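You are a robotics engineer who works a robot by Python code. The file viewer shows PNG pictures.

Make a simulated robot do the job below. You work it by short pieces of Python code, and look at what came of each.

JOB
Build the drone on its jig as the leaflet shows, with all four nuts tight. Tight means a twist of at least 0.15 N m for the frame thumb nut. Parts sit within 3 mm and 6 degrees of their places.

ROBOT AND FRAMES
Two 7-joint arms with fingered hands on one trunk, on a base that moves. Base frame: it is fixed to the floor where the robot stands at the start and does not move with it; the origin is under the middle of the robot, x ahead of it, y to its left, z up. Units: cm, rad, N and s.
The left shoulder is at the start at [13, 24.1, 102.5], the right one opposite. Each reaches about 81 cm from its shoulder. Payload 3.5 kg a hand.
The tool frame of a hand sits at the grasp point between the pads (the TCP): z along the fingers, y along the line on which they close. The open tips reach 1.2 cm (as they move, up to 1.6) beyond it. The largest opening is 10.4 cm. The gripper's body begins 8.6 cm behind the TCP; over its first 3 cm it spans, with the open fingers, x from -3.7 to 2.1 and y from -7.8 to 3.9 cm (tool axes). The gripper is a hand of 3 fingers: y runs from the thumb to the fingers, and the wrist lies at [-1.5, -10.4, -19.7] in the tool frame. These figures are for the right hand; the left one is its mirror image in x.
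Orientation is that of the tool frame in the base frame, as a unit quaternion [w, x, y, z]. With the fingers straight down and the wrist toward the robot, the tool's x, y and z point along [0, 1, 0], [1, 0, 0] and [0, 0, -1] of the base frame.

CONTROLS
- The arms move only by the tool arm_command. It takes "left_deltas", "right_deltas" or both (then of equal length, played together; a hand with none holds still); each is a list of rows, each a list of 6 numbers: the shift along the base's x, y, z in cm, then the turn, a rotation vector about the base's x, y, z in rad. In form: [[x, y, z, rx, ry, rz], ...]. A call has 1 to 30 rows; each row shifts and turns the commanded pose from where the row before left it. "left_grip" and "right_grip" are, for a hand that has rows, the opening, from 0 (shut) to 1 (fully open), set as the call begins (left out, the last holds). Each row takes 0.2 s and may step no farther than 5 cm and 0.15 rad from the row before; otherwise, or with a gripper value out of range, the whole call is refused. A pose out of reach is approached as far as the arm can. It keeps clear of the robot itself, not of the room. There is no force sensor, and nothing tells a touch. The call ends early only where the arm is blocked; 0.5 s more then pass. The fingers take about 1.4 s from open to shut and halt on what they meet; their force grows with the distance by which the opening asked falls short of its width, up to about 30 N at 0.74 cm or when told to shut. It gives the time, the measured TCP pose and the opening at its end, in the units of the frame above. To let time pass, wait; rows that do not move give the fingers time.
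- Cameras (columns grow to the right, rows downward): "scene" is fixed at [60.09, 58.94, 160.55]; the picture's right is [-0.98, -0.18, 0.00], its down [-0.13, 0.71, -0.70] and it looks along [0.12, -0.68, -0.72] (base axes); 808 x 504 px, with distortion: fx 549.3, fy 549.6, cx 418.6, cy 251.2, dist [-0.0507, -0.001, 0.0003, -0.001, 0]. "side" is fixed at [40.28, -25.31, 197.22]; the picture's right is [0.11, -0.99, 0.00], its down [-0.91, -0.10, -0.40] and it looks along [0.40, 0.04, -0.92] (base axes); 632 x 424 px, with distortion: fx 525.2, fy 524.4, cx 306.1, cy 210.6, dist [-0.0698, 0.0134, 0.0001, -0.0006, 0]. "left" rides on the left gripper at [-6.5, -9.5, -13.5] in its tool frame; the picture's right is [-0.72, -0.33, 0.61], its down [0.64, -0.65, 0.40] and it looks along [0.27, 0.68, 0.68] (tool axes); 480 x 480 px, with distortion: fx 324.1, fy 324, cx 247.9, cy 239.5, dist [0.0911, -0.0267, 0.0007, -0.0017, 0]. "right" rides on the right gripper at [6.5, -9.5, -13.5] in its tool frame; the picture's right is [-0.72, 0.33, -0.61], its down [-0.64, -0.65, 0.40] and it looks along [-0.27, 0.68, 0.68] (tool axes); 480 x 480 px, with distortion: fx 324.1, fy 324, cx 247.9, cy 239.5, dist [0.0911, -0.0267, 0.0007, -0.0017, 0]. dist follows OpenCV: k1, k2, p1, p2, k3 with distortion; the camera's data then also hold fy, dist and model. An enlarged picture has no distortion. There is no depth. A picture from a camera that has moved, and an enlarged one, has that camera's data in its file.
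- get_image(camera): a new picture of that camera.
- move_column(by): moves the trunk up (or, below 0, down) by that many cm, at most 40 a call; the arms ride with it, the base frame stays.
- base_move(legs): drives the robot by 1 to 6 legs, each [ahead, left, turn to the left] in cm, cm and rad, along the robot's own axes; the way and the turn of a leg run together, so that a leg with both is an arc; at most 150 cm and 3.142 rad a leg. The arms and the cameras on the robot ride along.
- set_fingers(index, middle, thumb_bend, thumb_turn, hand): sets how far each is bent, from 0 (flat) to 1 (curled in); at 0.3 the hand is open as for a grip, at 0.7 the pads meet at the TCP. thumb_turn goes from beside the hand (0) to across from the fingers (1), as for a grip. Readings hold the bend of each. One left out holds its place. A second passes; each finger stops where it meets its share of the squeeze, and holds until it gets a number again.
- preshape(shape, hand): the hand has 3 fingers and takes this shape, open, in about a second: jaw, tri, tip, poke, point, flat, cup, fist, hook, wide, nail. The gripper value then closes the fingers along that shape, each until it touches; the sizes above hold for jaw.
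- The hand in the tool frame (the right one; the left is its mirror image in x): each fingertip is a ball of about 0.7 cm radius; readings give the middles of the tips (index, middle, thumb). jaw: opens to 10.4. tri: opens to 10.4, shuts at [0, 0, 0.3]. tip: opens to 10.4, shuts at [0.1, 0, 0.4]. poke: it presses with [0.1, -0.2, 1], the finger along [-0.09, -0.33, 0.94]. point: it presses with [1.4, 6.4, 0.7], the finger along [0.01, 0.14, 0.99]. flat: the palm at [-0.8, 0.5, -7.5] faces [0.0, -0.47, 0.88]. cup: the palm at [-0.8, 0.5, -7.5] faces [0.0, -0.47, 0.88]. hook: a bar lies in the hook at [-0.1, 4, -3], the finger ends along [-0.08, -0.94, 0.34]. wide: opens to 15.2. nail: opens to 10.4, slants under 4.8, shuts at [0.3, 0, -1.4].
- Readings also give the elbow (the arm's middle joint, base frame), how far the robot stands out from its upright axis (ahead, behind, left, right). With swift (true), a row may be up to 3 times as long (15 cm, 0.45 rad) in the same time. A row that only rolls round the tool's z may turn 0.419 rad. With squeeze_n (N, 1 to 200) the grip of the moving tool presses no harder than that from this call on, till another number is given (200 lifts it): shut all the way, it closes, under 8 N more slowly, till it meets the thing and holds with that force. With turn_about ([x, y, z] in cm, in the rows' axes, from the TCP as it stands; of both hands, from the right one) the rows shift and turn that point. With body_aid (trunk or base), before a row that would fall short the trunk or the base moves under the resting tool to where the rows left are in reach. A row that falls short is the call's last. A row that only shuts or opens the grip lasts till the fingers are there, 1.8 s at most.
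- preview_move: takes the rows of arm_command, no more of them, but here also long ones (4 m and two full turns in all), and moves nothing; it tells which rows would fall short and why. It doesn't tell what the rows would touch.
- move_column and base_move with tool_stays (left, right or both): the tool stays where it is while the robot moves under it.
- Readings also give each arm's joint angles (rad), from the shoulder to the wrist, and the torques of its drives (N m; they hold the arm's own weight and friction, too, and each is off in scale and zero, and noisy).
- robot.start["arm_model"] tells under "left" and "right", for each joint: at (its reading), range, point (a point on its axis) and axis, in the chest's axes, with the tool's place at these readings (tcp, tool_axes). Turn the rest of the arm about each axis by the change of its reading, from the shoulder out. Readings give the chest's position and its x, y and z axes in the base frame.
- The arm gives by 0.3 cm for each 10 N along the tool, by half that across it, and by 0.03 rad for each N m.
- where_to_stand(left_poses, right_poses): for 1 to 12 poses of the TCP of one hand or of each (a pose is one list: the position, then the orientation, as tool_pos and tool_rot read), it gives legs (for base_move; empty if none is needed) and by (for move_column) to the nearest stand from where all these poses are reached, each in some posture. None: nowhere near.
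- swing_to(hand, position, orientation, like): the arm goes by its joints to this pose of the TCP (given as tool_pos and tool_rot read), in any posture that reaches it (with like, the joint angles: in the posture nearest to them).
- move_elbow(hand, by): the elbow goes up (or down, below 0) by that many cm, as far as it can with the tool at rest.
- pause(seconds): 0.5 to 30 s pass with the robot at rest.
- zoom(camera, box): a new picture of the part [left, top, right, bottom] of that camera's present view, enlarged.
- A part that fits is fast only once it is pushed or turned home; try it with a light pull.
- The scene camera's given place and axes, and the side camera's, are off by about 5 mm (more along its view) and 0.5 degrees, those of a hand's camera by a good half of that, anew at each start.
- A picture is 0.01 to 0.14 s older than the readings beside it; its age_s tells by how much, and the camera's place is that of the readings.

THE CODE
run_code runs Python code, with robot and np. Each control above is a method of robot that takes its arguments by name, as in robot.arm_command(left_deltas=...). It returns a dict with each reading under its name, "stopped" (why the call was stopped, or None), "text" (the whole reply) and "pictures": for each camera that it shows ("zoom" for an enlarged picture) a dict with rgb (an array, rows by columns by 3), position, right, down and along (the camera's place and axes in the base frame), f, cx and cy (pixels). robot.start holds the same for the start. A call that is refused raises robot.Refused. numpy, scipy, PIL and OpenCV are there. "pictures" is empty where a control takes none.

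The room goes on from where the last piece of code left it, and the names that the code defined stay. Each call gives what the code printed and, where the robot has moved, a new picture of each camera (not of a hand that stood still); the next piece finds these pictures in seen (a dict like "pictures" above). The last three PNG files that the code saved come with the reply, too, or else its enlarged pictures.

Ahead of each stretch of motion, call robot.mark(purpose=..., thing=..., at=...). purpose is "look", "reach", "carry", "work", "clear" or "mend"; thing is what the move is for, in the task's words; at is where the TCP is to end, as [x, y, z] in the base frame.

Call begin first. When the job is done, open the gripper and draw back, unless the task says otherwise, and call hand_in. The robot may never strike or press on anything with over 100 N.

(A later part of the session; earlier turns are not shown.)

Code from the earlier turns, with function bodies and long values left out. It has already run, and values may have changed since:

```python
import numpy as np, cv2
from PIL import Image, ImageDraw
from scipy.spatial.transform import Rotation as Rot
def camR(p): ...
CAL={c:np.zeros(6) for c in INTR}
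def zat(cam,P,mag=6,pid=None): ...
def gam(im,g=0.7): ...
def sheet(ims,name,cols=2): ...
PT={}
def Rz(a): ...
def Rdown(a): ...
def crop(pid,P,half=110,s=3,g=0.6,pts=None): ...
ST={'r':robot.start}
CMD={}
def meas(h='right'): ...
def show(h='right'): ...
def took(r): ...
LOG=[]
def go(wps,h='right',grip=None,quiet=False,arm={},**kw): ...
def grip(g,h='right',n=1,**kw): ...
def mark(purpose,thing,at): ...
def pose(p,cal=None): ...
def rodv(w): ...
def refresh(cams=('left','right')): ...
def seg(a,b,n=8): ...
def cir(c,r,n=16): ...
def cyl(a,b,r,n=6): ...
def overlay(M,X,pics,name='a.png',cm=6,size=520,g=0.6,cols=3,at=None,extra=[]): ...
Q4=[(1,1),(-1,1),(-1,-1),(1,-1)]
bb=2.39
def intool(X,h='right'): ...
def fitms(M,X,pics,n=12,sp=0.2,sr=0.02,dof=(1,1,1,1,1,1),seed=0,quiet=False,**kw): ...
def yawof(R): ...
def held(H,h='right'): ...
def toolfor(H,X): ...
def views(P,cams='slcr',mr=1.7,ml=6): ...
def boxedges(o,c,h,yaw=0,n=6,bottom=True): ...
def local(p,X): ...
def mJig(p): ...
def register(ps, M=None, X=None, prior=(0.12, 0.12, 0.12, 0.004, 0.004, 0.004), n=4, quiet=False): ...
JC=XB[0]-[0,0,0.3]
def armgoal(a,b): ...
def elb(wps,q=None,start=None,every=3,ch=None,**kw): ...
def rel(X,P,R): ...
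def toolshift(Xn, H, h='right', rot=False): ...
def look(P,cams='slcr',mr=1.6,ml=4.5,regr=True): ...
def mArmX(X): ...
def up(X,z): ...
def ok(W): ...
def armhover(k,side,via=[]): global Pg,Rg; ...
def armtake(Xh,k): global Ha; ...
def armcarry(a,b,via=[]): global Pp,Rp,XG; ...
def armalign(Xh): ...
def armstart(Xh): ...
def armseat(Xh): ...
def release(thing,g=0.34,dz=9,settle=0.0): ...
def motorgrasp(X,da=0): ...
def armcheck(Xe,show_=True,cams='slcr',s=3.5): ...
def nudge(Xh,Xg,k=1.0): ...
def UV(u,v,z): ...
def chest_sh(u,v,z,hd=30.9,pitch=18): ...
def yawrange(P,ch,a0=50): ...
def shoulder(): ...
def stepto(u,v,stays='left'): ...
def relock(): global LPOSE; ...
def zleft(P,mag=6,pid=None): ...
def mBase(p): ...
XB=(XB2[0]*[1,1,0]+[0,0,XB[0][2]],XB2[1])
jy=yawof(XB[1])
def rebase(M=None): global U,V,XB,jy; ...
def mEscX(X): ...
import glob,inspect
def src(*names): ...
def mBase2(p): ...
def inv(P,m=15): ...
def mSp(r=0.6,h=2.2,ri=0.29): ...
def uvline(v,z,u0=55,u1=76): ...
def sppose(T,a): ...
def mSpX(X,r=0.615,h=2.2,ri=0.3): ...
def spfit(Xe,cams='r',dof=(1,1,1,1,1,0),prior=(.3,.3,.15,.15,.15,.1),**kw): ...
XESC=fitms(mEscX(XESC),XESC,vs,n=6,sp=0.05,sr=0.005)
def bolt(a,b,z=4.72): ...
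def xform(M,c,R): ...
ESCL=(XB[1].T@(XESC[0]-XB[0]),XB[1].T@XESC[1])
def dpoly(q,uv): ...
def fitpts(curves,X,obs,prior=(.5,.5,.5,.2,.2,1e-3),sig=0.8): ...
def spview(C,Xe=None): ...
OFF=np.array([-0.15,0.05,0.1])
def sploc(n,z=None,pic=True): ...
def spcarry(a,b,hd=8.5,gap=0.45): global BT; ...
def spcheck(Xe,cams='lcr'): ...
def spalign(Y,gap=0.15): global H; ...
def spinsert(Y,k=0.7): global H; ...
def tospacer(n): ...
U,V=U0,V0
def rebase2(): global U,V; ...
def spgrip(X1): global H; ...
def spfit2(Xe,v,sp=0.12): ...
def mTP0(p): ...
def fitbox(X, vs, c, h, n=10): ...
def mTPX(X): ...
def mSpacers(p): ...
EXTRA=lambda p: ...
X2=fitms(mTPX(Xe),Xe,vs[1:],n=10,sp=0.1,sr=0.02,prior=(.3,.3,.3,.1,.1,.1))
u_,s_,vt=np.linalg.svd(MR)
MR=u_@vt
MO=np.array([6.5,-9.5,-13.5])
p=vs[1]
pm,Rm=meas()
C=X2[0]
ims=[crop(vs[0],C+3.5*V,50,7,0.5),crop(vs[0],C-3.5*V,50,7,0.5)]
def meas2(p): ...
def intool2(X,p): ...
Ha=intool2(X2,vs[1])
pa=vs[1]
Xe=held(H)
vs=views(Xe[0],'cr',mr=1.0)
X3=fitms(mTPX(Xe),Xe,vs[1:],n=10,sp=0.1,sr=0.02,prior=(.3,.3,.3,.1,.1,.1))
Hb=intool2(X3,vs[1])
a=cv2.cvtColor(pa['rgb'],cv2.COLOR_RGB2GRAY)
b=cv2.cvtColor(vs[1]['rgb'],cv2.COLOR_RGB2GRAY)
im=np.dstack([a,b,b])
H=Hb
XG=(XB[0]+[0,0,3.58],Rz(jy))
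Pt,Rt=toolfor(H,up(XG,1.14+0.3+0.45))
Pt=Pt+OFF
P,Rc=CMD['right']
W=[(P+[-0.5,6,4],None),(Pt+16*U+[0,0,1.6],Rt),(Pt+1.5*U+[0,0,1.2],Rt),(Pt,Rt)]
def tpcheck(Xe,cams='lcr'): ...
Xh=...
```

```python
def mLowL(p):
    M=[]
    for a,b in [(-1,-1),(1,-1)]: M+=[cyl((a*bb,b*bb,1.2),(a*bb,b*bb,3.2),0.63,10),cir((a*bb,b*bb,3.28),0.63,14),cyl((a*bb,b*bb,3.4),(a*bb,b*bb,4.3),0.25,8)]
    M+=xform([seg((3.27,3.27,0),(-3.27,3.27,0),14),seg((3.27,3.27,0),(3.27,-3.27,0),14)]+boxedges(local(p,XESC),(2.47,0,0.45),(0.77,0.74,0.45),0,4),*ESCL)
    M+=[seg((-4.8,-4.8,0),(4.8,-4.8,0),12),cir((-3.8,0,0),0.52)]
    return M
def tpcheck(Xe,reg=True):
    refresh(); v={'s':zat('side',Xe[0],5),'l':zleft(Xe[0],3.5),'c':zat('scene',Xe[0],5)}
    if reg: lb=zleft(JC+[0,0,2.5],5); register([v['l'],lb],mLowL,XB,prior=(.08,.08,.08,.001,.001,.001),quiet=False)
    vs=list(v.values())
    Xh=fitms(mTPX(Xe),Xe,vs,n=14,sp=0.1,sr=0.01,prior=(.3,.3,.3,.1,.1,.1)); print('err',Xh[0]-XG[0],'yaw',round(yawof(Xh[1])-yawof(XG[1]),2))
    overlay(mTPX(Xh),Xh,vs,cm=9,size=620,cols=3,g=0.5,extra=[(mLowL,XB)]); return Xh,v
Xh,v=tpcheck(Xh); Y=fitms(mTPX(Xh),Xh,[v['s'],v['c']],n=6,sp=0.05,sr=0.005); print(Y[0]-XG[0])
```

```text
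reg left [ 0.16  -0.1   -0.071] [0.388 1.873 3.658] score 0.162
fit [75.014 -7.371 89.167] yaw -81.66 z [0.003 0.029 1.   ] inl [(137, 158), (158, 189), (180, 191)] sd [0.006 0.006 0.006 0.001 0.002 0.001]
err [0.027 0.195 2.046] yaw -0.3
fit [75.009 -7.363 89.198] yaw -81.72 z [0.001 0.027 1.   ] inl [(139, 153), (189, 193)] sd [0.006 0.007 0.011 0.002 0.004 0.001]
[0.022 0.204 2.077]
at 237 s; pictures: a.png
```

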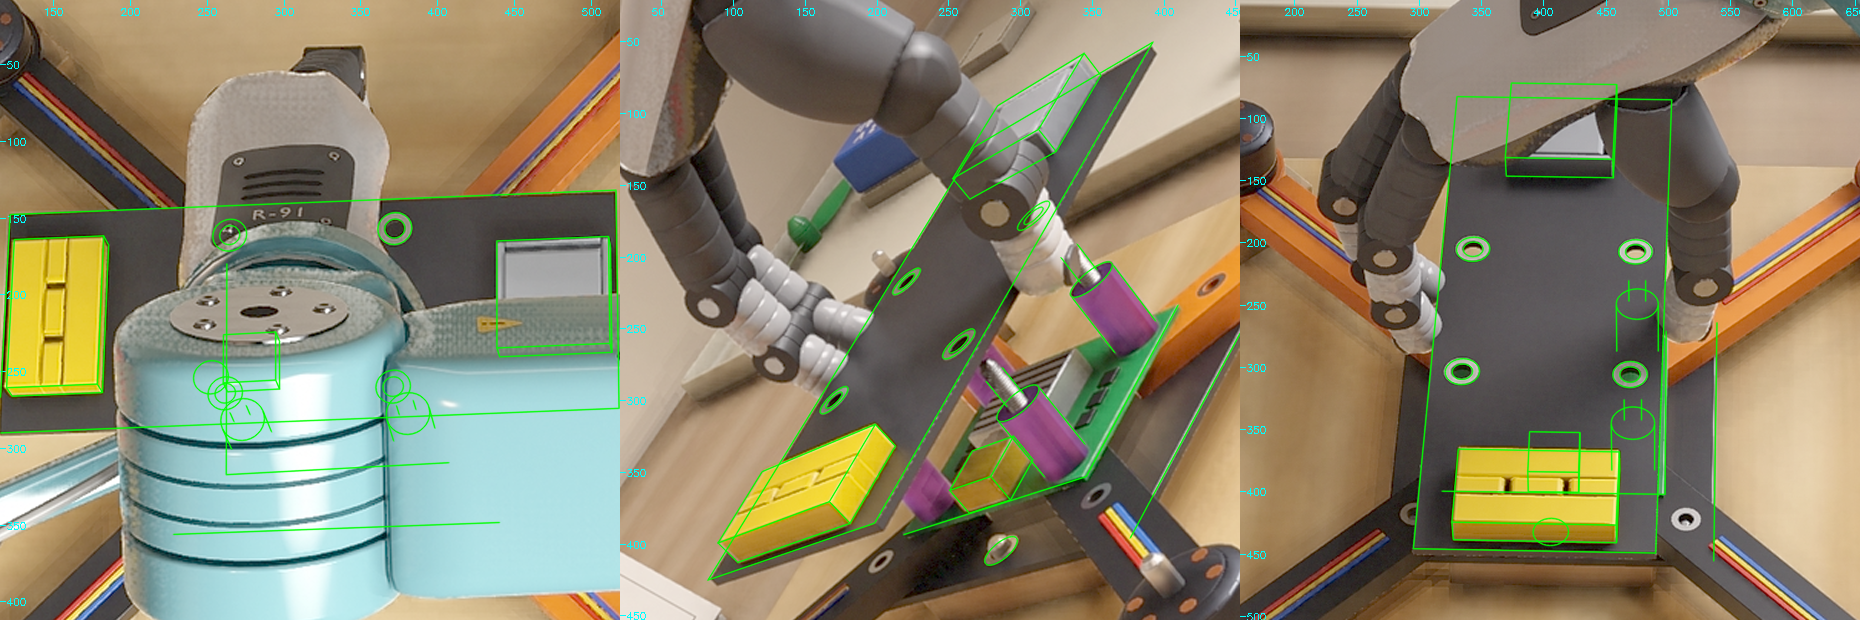

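```python
H=intool(Xh); P,Rc=CMD['right']
go([(P+XG[0]+[0,0,1.65]-Xh[0],rodv(np.array([0.02,0,0.003]))@Rc)],step=1.5)
Xh,v=tpcheck(held(H))
```

```text
t 237.5 right [74.78 -7.64 89.03] a 9.2 z [-0.004  0.011 -1.   ] w 6.22 | meas-cmd [-0.065 -0.015  0.06 ] [ 2.347 -0.845  2.307] | elbow [67.29, -38.71, 105.89] q [2.033, 0.712, -1.536, 1.925, 1.075, -1.646, 1.55] 
reg left [ 0.15  -0.107 -0.105] [3.194 1.096 2.281] score 0.150
fit [74.963 -7.651 88.652] yaw -81.41 z [-0.003  0.004  1.   ] inl [(124, 149), (153, 189), (179, 196)] sd [0.006 0.007 0.007 0.001 0.002 0.001]
err [-0.024 -0.085  1.531] yaw -0.06
at 237 s; pictures: scene, right, side, a.png
```

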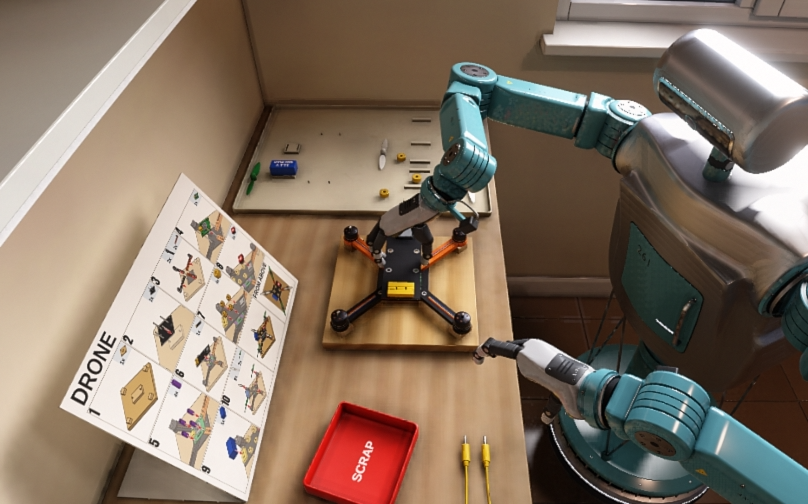

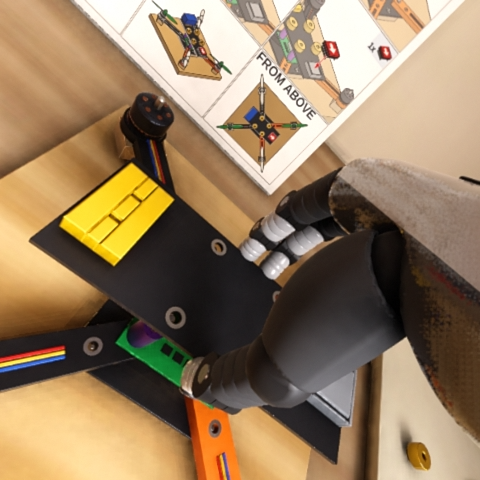

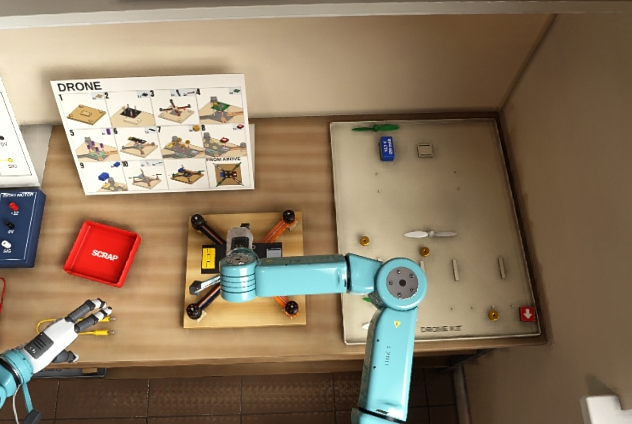

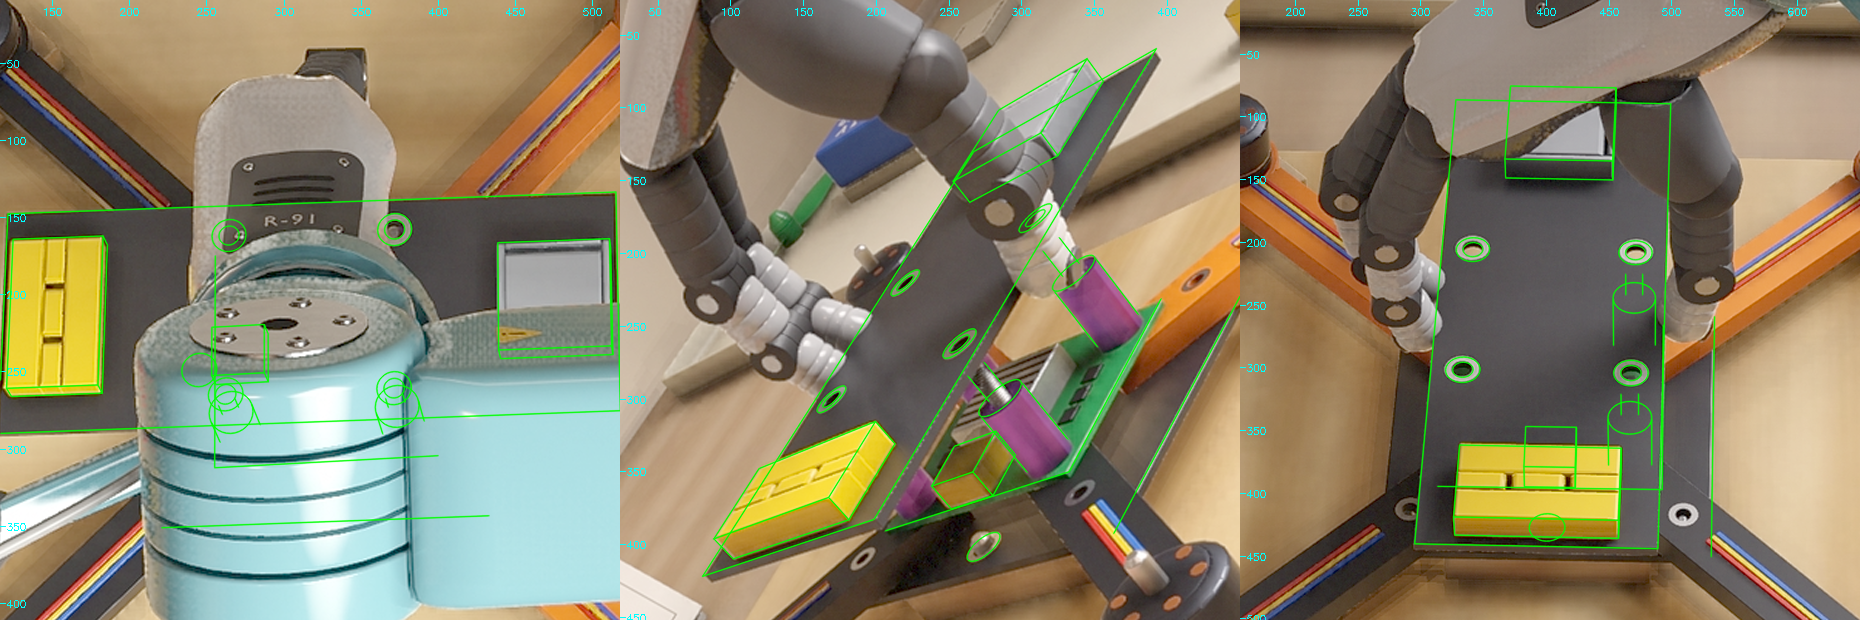

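```python
H=intool(Xh); P,Rc=CMD['right']; d=np.array([0.02,0.085,0])
go([(P+d+[0,0,-0.02],None),(P+d+[0,0,-0.8],None)],step=0.6,blend=0.05)
Xh,v=tpcheck(held(H))
```

```text
t 238.5 right [74.89 -7.41 88.36] a 9.2 z [-0.002  0.013 -1.   ] w 6.22 | meas-cmd [0.025 0.13  0.19 ] [ 3.869 -2.144  2.298] | elbow [67.17, -38.61, 105.68] q [2.018, 0.707, -1.541, 1.923, 1.059, -1.637, 1.557] 
reg left [ 0.161 -0.102 -0.063] [0.035 1.858 2.752] score 0.136
fit [75.038 -7.493 87.973] yaw -81.33 z [0.001 0.001 1.   ] inl [(136, 151), (156, 184), (182, 198)] sd [0.006 0.006 0.007 0.001 0.002 0.001]
err [0.051 0.073 0.852] yaw 0.02
at 239 s; pictures: scene, right, side, a.png
```

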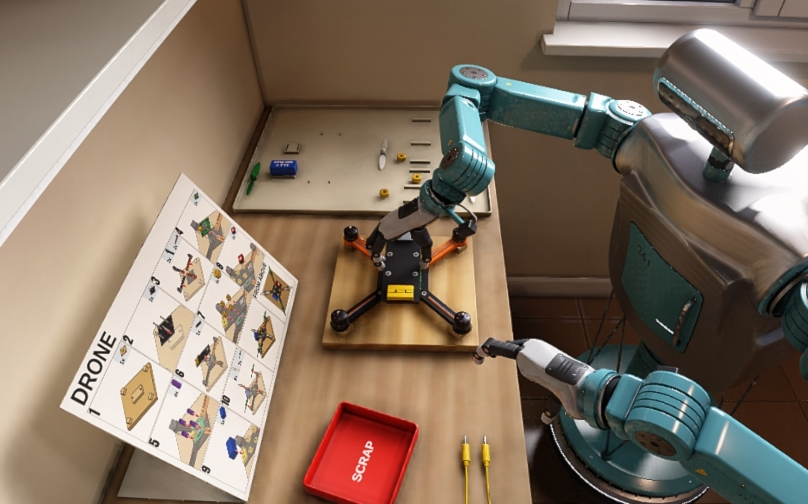

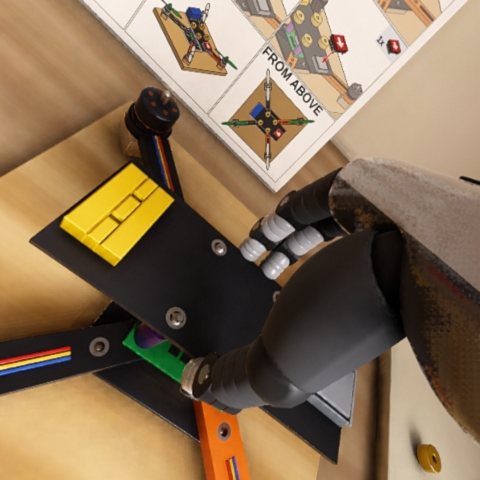

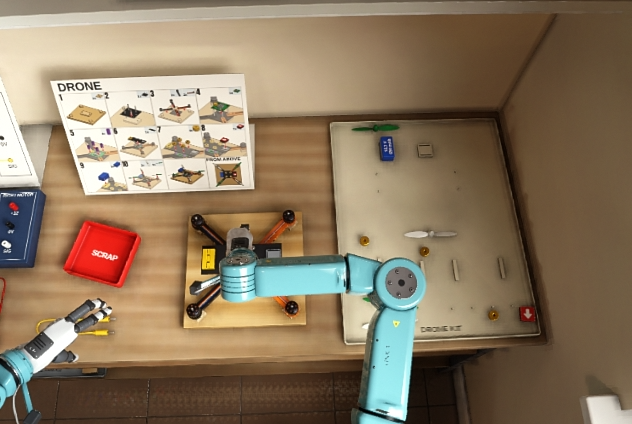

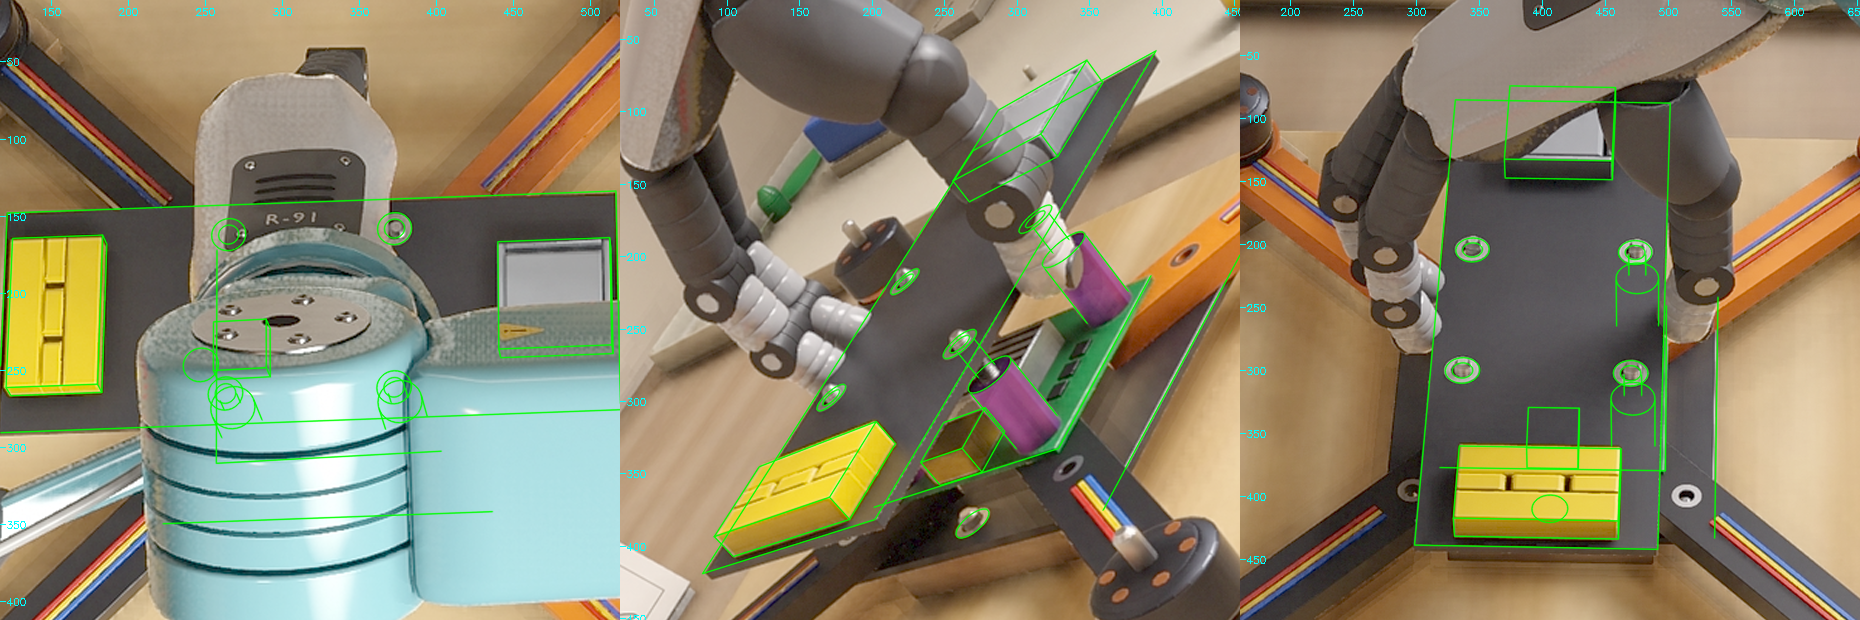

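```python
H=intool(Xh); P,Rc=CMD['right']
go([(P+[-0.03,-0.05,-0.87],None)],step=0.8)
Xh,v=tpcheck(held(H))
ims=[]
for n in ['n1','n2','n3','n4']:
    C=PT[n]+[0.15,-0.1,-0.45]; ims.append(crop(zat('scene',C,6),C-[0,0,0.6],50,4,0.6))
for n in ['n1','n2','n3','n4']:
    C=PT[n]+[0.15,-0.1,-0.45]; ims.append(crop(zleft(C,6),C-[0,0,0.6],50,4,0.6))
sheet(ims,'b.png',4)
```

```text
t 239.5 right [74.82 -7.71 87.38] a 9.2 z [-0.002  0.013 -1.   ] w 6.22 | meas-cmd [-0.015 -0.12   0.08 ] [ 3.869 -2.144  2.298] | elbow [67.06, -38.86, 105.23] q [2.0, 0.716, -1.548, 1.937, 1.04, -1.628, 1.569] 
reg left [ 0.257 -0.192 -0.173] [ 2.146 -0.521  1.355] score 0.114
fit [74.949 -7.672 87.073] yaw -81.29 z [ 0.002 -0.003  1.   ] inl [(116, 149), (161, 179), (159, 189)] sd [0.006 0.007 0.007 0.001 0.002 0.001]
err [-0.038 -0.106 -0.048] yaw 0.07
at 239 s; pictures: scene, right, side, a.png, b.png
```

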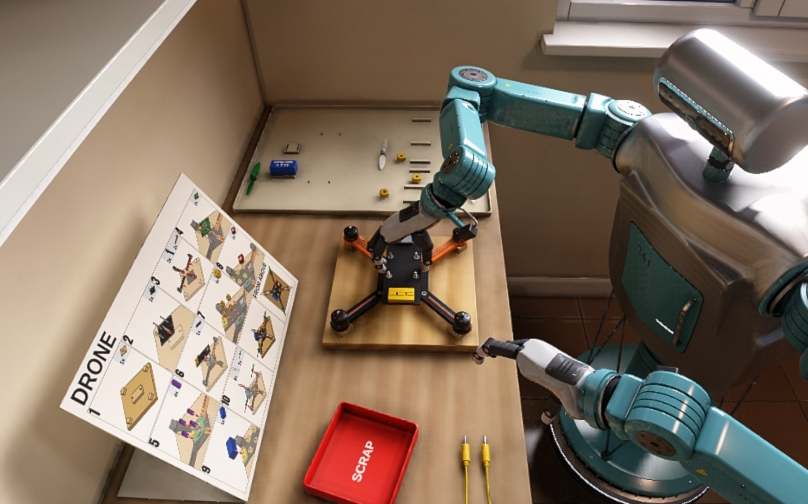

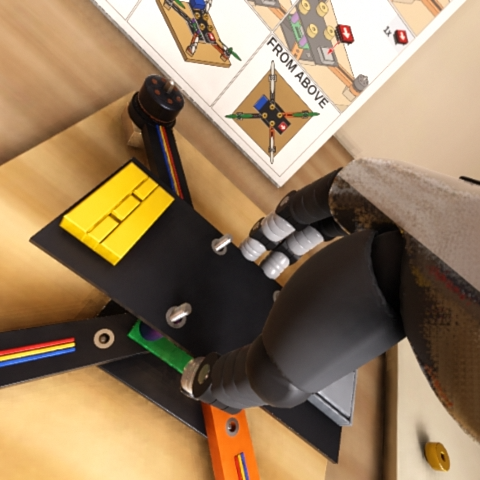

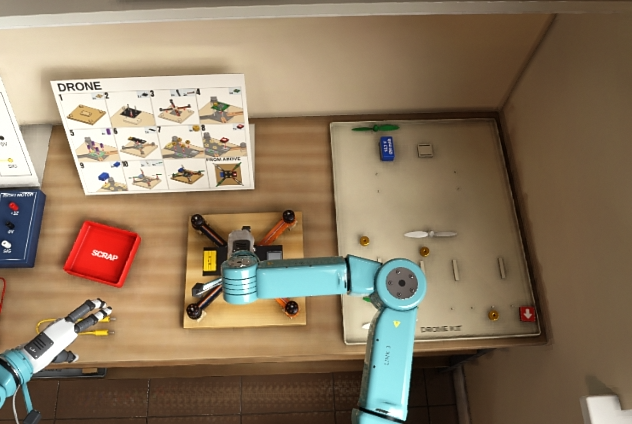

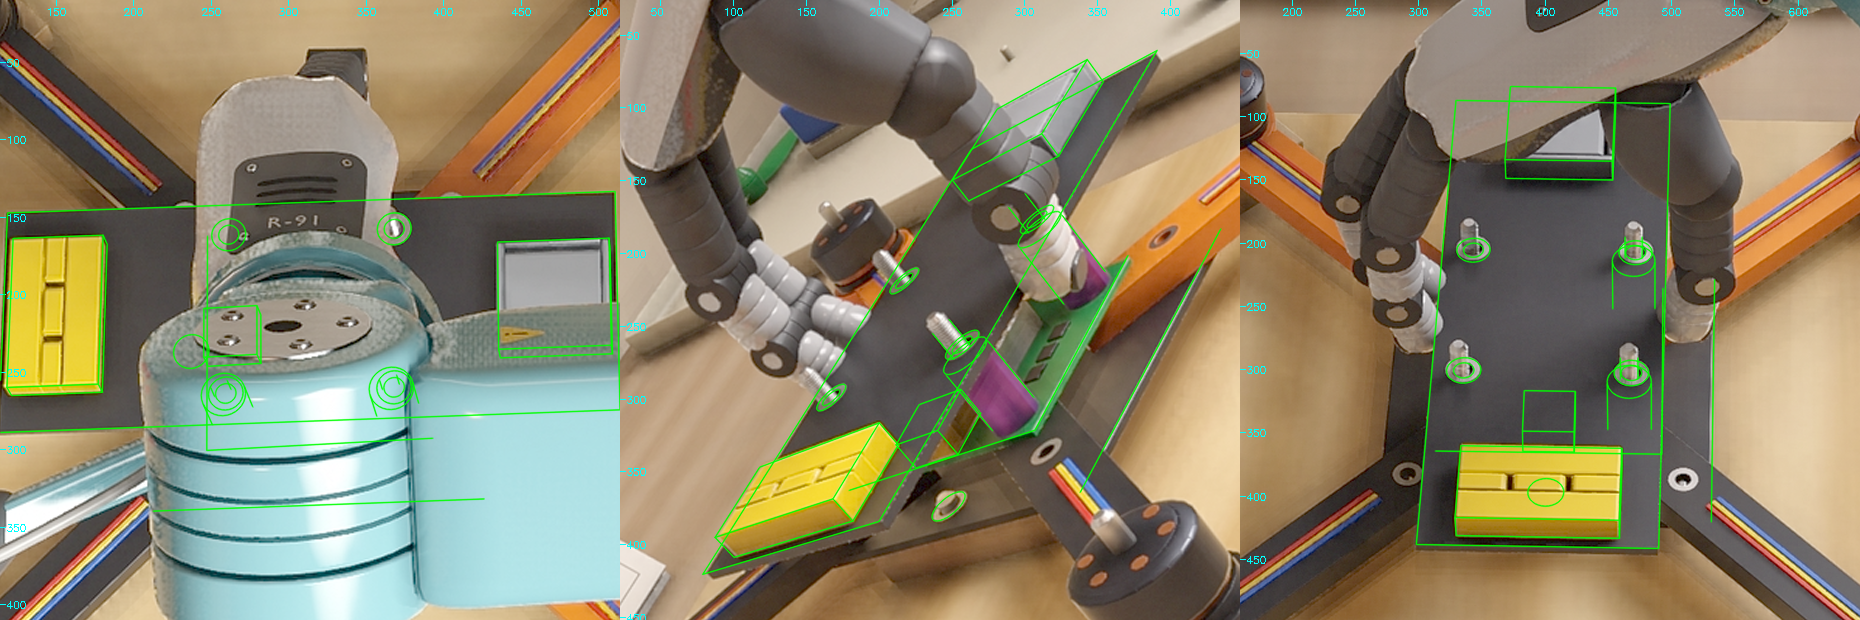

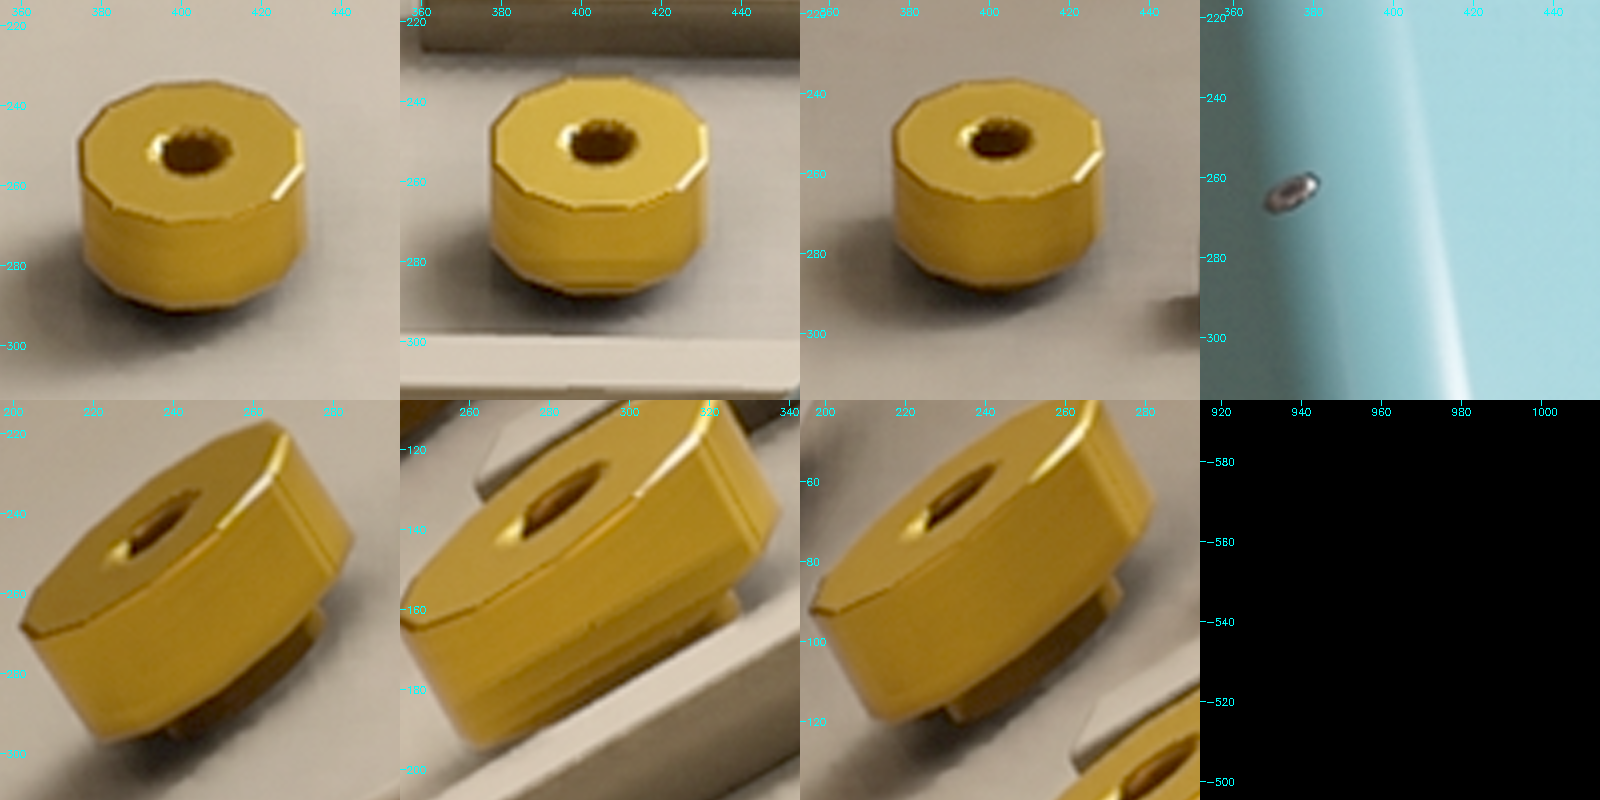

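```python
XTP=Xh
def mNutX(X,R=1.11,hh=1.0,rc=0.68,h=1.42,ri=0.3):
    def f(p):
        o=local(p,X); th0=np.arctan2(o[1],o[0]); M=[cir((0,0,0),R-0.03,24),cir((0,0,0),ri,12),cyl((0,0,-hh+0.08),(0,0,-0.08),R,5)]
        th=th0+np.linspace(-1.3,1.3,9); B=np.c_[R*np.cos(th),R*np.sin(th),-hh+0*th]; M+=[seg(B[i],B[i+1],2) for i in range(8)]
        if o[2]<0.6*np.hypot(o[0],o[1]):
            B=np.c_[rc*np.cos(th),rc*np.sin(th),-h+0*th]; M+=[seg(B[i],B[i+1],1) for i in range(8)]
        return M
    return f
NT={}; ims=[]
for n in ['n1','n2','n3','n4']:
    X=(PT[n]+[0.15,-0.1,-0.45],np.eye(3)); ks=[k for k in inv(PT[n],40) if k[0] in 'SC']
    X=fitms(mNutX(X),X,ks,dof=(1,1,1,0,0,0),n=8,sp=0.1); NT[n]=X[0]; print(n,X[0]@U,X[0]@V)
    if n=='n1':
        pl=zleft(X[0],6); Xl=fitms(mNutX(X),X,[pl],dof=(1,1,1,0,0,0),n=8,sp=0.2,prior=(.3,.3,.3,1,1,1))
        ims=overlay(mNutX(X),X,['S_n1','C_n1'],name=None,cm=2,size=500,at=X[0]-[0,0,.6])+overlay(mNutX(Xl),Xl,[pl],name=None,cm=2,size=500,at=Xl[0]-[0,0,.6])
pl=zleft(bolt(-1,-1,4.2),6); ims.append(crop(pl,bolt(-1,-1,4.2),42,6,0.8)); sheet(ims,'a.png',4)
```

```text
fit [ 84.67  -34.431  81.739] yaw 0.00 z [0. 0. 1.] inl [(52, 62), (52, 60), (53, 62), (51, 60), (53, 61), (51, 58), (50, 61)] sd [0.007 0.008 0.011]
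n1 46.56792051144865 78.65027478489668
fit [ 85.167 -35.071  81.586] yaw 0.00 z [0. 0. 1.] inl [(65, 70)] sd [0.252 0.3   0.124]
fit [ 78.443 -41.204  81.741] yaw 0.00 z [0. 0. 1.] inl [(60, 62), (61, 62), (55, 62), (55, 62), (61, 62), (53, 57), (53, 62), (50, 57), (53, 62)] sd [0.005 0.011 0.011]
n2 52.346292869820914 71.49094692734201
fit [ 83.595 -48.652  81.738] yaw 0.00 z [0. 0. 1.] inl [(58, 62), (48, 60), (57, 62), (59, 62), (55, 62), (58, 62), (60, 62), (49, 61), (56, 62), (53, 61), (59, 62)] sd [0.005 0.009 0.009]
n3 60.47329187111579 75.48548032546165
fit [ 70.109 -64.558  81.731] yaw 0.00 z [0. 0. 1.] inl [(56, 61), (56, 62), (58, 60), (55, 61), (59, 59), (56, 60), (58, 60), (6, 8)] sd [0.006 0.01  0.01 ]
n4 74.21207809774316 59.79626179338953
at 239 s; pictures: none, as the robot has not moved
```

View a.png

```text
The path a.png is not an absolute path, it should start with `/`. Maybe you meant /a.png?
```

```python
print([i.shape for i in ims]); sheet(ims,'nut.png',4)
```

```text
[(500, 500, 3), (500, 500, 3), (500, 500, 3), (504, 504, 3)]
at 239 s; pictures: none, as the robot has not moved
```

```python
import os,time
print(os.getcwd(), [(f,os.path.getsize(f),round(time.time()-os.path.getmtime(f))) for f in glob.glob('*.png')][:40])
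```

```text
/workdir/runs/start0 [('a.png', 663363, 23), ('c.png', 1286595, 1321), ('nut.png', 663363, 11), ('b.png', 789140, 83)]
at 239 s; pictures: none, as the robot has not moved
```

View /workdir/runs/start0/nut.png

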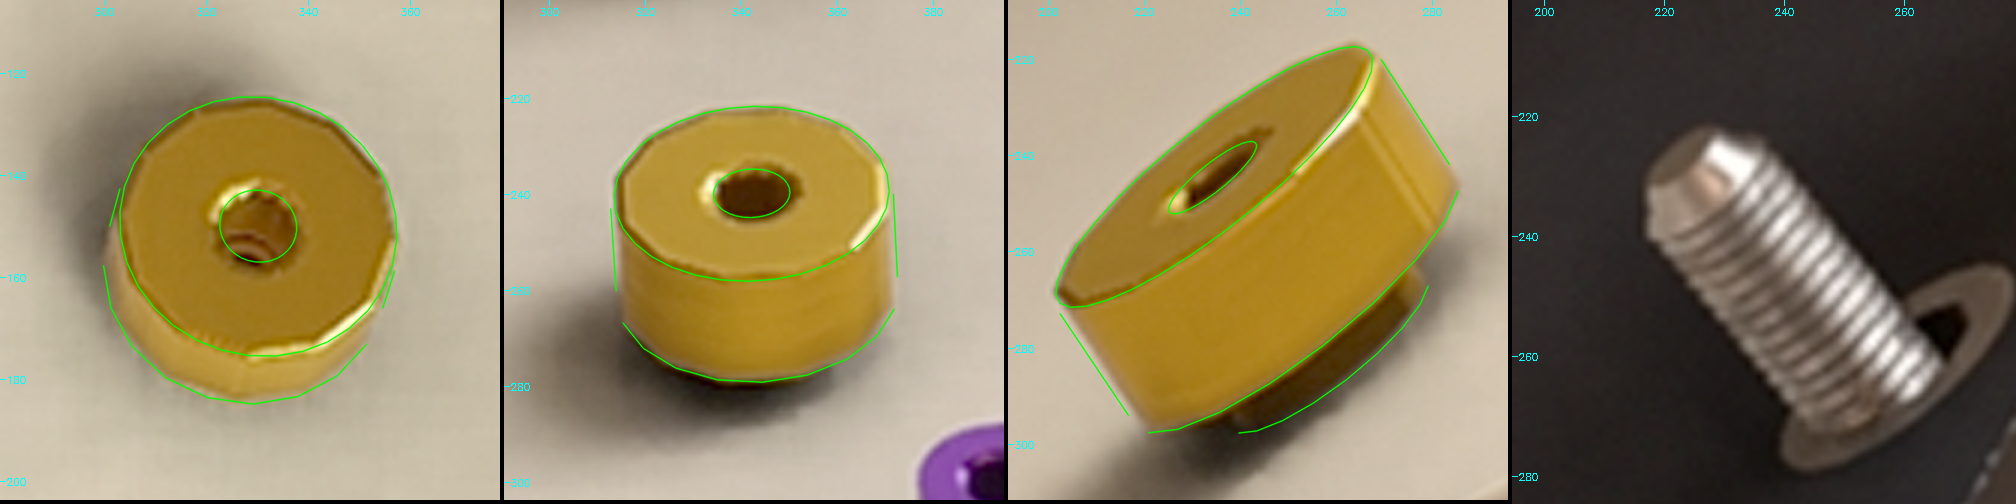

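```python
_mn=mNutX
def mNutX(X): return _mn(X,R=1.08,hh=1.0,rc=0.65,h=1.4,ri=0.29)
HN=np.array([-0.15,0.1,-0.17])
def nutloc(n,pic=True):
    refresh(); X=(NT[n]+OFF,np.eye(3)); vs=views(X[0]-[0,0,.5],'cr',mr=2.5)
    X1=fitms(mNutX(X),X,vs[1:],dof=(1,1,0,0,0,0),n=14,sp=0.25); print('in tool',intool2(X1,vs[1])[0],'off',X1[0]-NT[n])
    if pic: overlay(mNutX(X1),X1,vs,cm=4.5,size=650,at=X1[0]+[0,0,0.3])
    return X1,vs[1]
P,Rc=CMD['right']; mark('clear','top plate',P+[0,0,3.3]); grip(0.74,squeeze_n=12); go([(P+[0,0,3.3],None)],step=3)
Rg=Rdown(8.5); Pg=NT['n1']+OFF-Rg@HN; d=(Pg-P)*[1,1,0]; d/=np.linalg.norm(d); mark('reach','thumb nut',Pg)
W=[(P+12*d+[0,0,3.6],Rg),(Pg-1.5*d+[0,0,4.5],Rg),(Pg+[0,0,2.2],Rg)]
if ok(W): go(W,grip=0.33)
def mTop(p):
    M=xform(mTPX(XTP)(p),XB[1].T@(XTP[0]-XB[0]),XB[1].T@XTP[1])
    M+=[seg((-4.8,-4.8,0),(4.8,-4.8,0),12)]+[cyl((a*bb,-bb,1.2),(a*bb,-bb,2.6),0.63,8) for a in (1,-1)]
    for a,b in FREE: M+=[cyl((a*bb,b*bb,3.8),(a*bb,b*bb,4.5),0.25,6),cir((a*bb,b*bb,4.7),0.15,8)]
    return M
FREE=list(Q4)
def retop(pic='b.png'):
    global XTP,LPOSE,BTS
    vs=[zat('side',XTP[0],5),zat('scene',XTP[0],5)]; XTP=fitms(mTPX(XTP),XTP,vs,n=8,sp=0.05,sr=0.003)
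    vs=views(XTP[0],'sc'); BTS={}
    for a,b in FREE:
        X=(XTP[0]+XTP[1]@[a*bb,b*bb,1.14],np.eye(3)); X=fitms([cyl((0,0,-0.9),(0,0,-0.2),0.25,8),cir((0,0,0),0.16,10),cir((0,0,-0.14),0.25,10)],X,vs,dof=(1,1,0,0,0,0),n=6,sp=0.04,quiet=True,rng=(0.1,0.06,0.04),prior=(.05,.05,.05,1,1,1)); BTS[a,b]=X[0]; print((a,b),X[0],X[0]-bolt(a,b))
    refresh(('left',)); p=zat('left',XTP[0],3); p['shot']=None
    register([p],mTPX(XTP),XTP,prior=(.2,.2,.2,.003,.003,.003),n=12); LPOSE=pose(p)
    if pic: overlay(mTPX(XTP),XTP,vs+[p],name=pic,cm=6,size=620,g=0.5,extra=[([cir((0,0,0),0.16)],(c,np.eye(3))) for c in BTS.values()])
retop()
X1,pr=nutloc('n1')
```

```text
t 240.6 right [74.67 -7.7  87.32] a 9.2 z [-0.002  0.013 -1.   ] w 7.91 | meas-cmd [-0.165 -0.11   0.02 ] [ 3.869 -2.144  2.298] | elbow [67.06, -38.86, 105.23] q [1.998, 0.716, -1.548, 1.941, 1.04, -1.63, 1.573] 
  tips [[0.56, 4.42, 0.43], [-1.11, 4.62, 0.38], [-0.04, -4.59, 0.3]] [0.4, 0.4, 0.4, 0.99]
t 241.7 right [74.85 -7.72 90.66] a 9.2 z [-0.002  0.013 -1.   ] w 7.89 | meas-cmd [ 0.015 -0.13   0.06 ] [ 3.869 -2.144  2.298] | elbow [67.0, -38.4, 106.85] q [2.058, 0.71, -1.522, 1.911, 1.103, -1.66, 1.531] 
10 rows: every row is in reach
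elbow min z 102 max u 67 end [ 57. -59. 102.] min margins [0.93 1.08 1.07 0.47 1.77 0.33 1.5 ] q end [ 1.6   1.49 -1.23  1.96  1.07 -1.22  0.93]
t 244.2 right [ 84.38 -34.27  84.03] a 8.6 z [-0.002  0.004 -1.   ] w 3.57 | meas-cmd [-0.018 -0.022  0.161] [4.127 1.725 1.719] | elbow [56.75, -58.87, 102.76] q [1.89, 1.491, -1.541, 1.955, 1.08, -1.19, 0.942] 
fit [74.931 -7.645 87.149] yaw -81.40 z [-0.002  0.     1.   ] inl [(199, 223), (204, 215)] sd [0.005 0.006 0.01  0.002 0.004 0.001]
(1, 1) [77.738 -9.579 88.294] [ 0.029 -0.009  0.034]
(-1, 1) [77.021 -4.825 88.291] [0.031 0.019 0.03 ]
(-1, -1) [72.255 -5.535 88.283] [-0.01   0.028  0.022]
(1, -1) [ 72.972 -10.29   88.287] [-0.011 -0.002  0.026]
reg left [-0.112 -0.084  0.018] [-2.28  -0.156  0.437] score 0.143
fit [ 84.579 -34.36   81.839] yaw 0.00 z [0. 0. 1.] inl [(43, 51)] sd [0.011 0.01 ]
in tool [-0.186  0.014  2.164] off [-0.091  0.071  0.1  ]
at 244 s; pictures: scene, right, side, b.png, a.png
```

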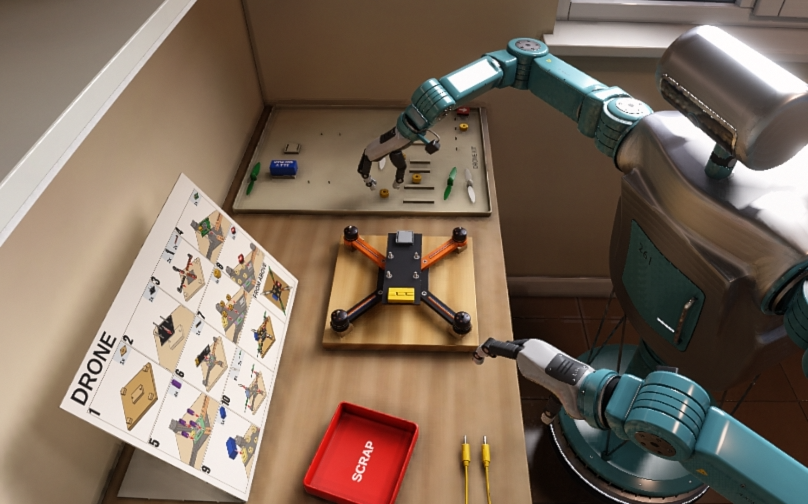

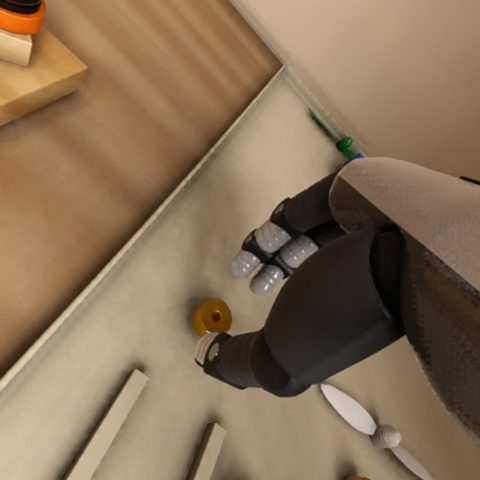

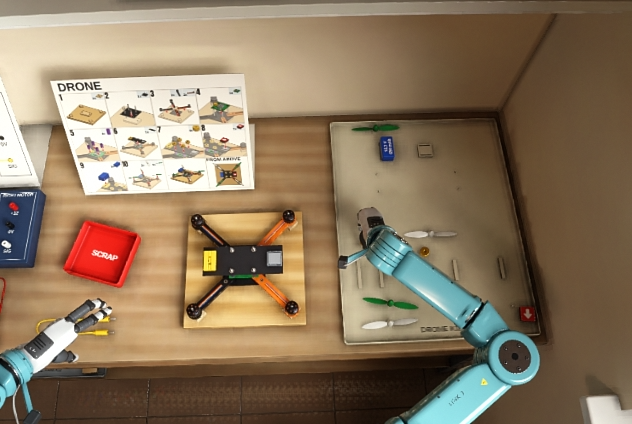

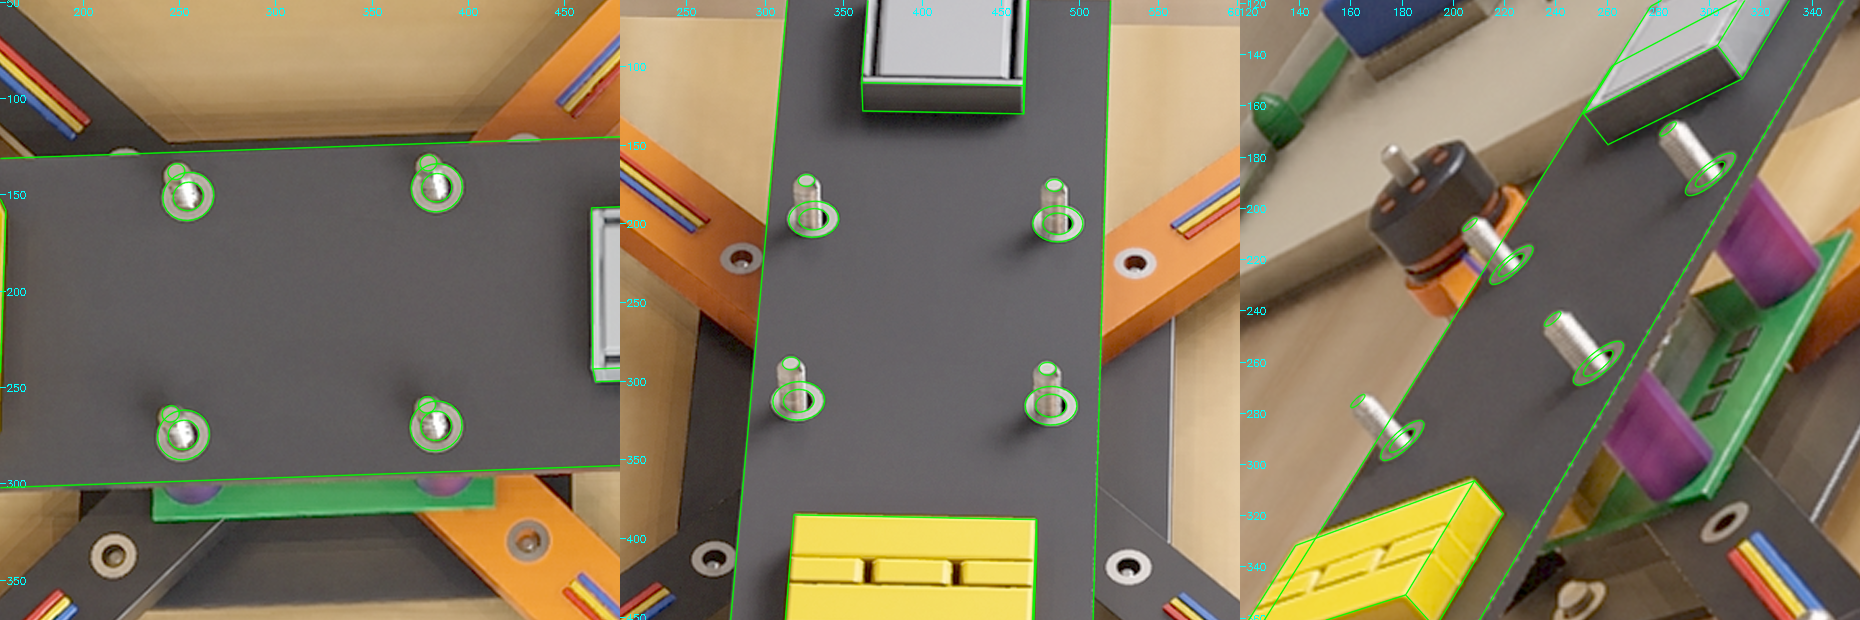

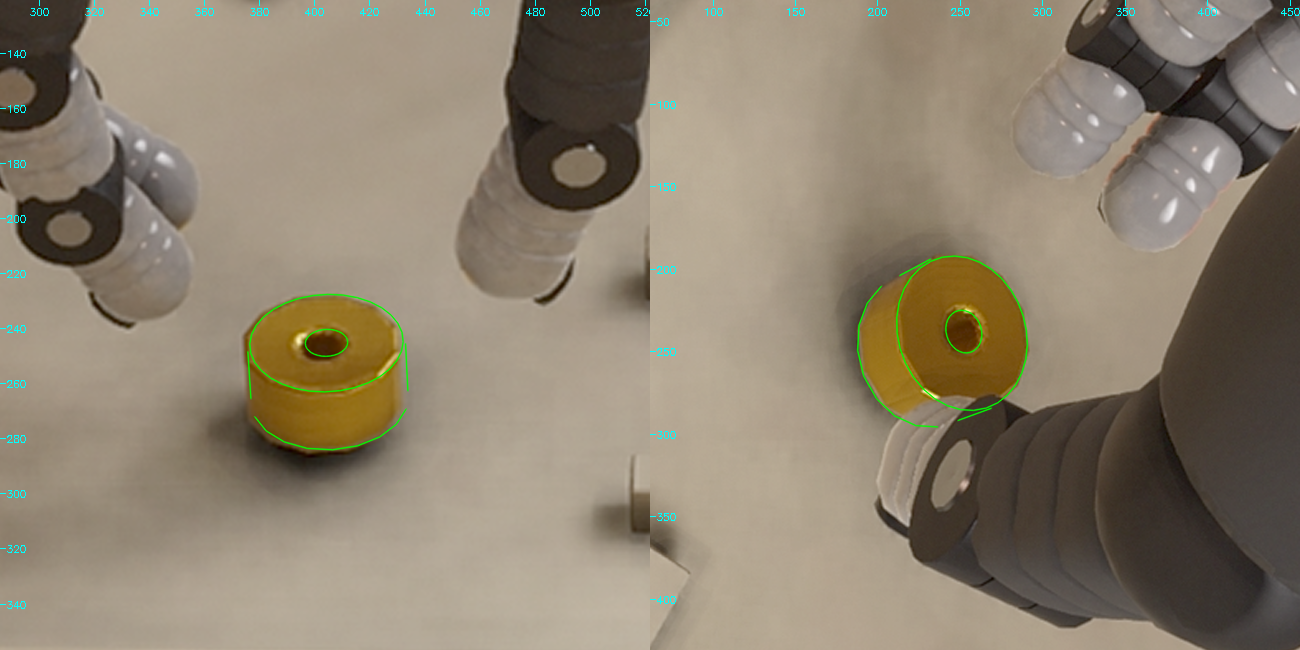

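```python
def toolshift2(X,H,p): c,R=meas2(p); P,Rc=CMD['right']; return P+(X[0]-R@np.array(H))-c,Rc
def nutgrip(X1,pr):
    global H
    Pg,Rg=toolshift2(X1,HN,pr); go([(Pg,None)],step=2); r=grip(0.125,squeeze_n=8)
    refresh(); vs=views(X1[0]-[0,0,.5],'cr',mr=2.5)
    X2=fitms(mNutX(X1),X1,vs[1:],dof=(1,1,0,0,0,0),n=14,sp=0.15); H=intool2(X2,vs[1]); print('in tool',H[0]); overlay(mNutX(X2),X2,vs,name='b.png',cm=3.5,size=600,at=X2[0])
    return r['right_width']>1.2
def nutcarry(a,b,hd=8.5,gap=0.4):
    global BT
    BT=BTS[a,b]; Rt=Rdown(hd); Pt=BT+[0,0,1.4+gap]+OFF-Rt@H[0]; P,Rc=CMD['right']
    mark('carry','thumb nut',Pt-[0,0,0.6])
    d=(P-Pt)*[1,1,0]; d/=np.linalg.norm(d)
    W=[(P+[0,0,4],None),(Pt+14*d+[0,0,1.8],Rt),(Pt+1.2*d+[0,0,1.3],Rt),(Pt,Rt)]
    if ok(W): go(W)
def nutcheck(Xe,cams='lc',reg=True,pic='a.png',quiet=False):
    refresh(); C=Xe[0]-[0,0,1]; v=dict(zip('lcr',views(C,'lcr',mr=2.5,ml=6)))
    if reg: lb=zleft(XTP[0],3); register([v['l'],lb],mTop,XB,prior=(.1,.1,.1,.002,.002,.002),quiet=quiet)
    Y=fitms(mNutX(Xe),Xe,[v[c] for c in cams],dof=(1,1,1,1,1,0),n=20,sp=0.12,sr=0.03,prior=(.3,.3,.3,.1,.1,.1),rng=(0.15,0.1,0.06,0.04),quiet=quiet)
    B=Y[0]-1.4*Y[1][:,2]; print('bottom-bolt',B-BT,'gap to plate %.2f'%(B[2]-XTP[0][2]),'axis',Y[1][:2,2],'tool',intool2(Y,v['r'])[0])
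    if pic: overlay(mNutX(Y),Y,list(v.values()),name=pic,cm=2.8,size=620,at=Y[0]-[0,0,1],extra=[([cir((0,0,0),0.16),cyl((0,0,-1.1),(0,0,-0.14),0.25)],(BT,np.eye(3)))])
    return Y,v
if nutgrip(X1,pr):
    nutcarry(1,1); Y,v=nutcheck(up(held(H),-0.1))
```

```text
t 245.2 right [ 84.31 -34.4   81.63] a 8.6 z [-0.     0.003 -1.   ] w 3.57 | meas-cmd [-0.006 -0.111  0.095] [2.821 0.21  1.719] | elbow [56.6, -59.25, 102.38] q [1.836, 1.497, -1.567, 1.958, 1.031, -1.126, 0.979] 
t 246.7 right [ 84.31 -34.39  81.64] a 8.6 z [-0.     0.003 -1.   ] w 1.78 | meas-cmd [-0.006 -0.101  0.105] [2.821 0.21  1.719] | elbow [56.6, -59.25, 102.38] q [1.836, 1.497, -1.567, 1.958, 1.031, -1.126, 0.979] 
  tips [[0.65, 1.38, 0.4], [-1.16, 1.43, 0.31], [-0.02, -1.63, 0.28]] [0.65, 0.65, 0.63, 1.0]
fit [ 84.435 -34.579  81.839] yaw 0.00 z [0. 0. 1.] inl [(39, 46)] sd [0.013 0.01 ]
in tool [-0.175  0.019 -0.267]
10 rows: every row is in reach
elbow min z 101 max u 67 end [ 67. -39. 101.] min margins [1.12 1.07 1.06 0.51 1.77 0.22 1.66] q end [ 1.78  0.72 -1.2   1.87  0.92 -1.79  1.35]
t 249.3 right [77.42 -9.42 89.82] a 8.6 z [-0.002  0.004 -1.   ] w 1.56 | meas-cmd [-0.124 -0.061 -0.107] [4.127 1.725 1.719] | elbow [67.28, -40.45, 106.49] q [2.065, 0.763, -1.548, 1.876, 1.093, -1.611, 1.464] 
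reg left [ 0.162 -0.129 -0.073] [-0.019 -2.204 -2.122] score 0.135
fit [77.73  -9.564 89.922] yaw 0.10 z [-0.002  0.036  0.999] inl [(42, 51), (57, 60)] sd [0.013 0.016 0.011 0.014 0.015]
bottom-bolt [-0.006 -0.035  0.228] gap to plate 1.37 axis [-0.002  0.036] tool [-0.135  0.207 -0.17 ]
at 249 s; pictures: scene, right, side, b.png, a.png
```

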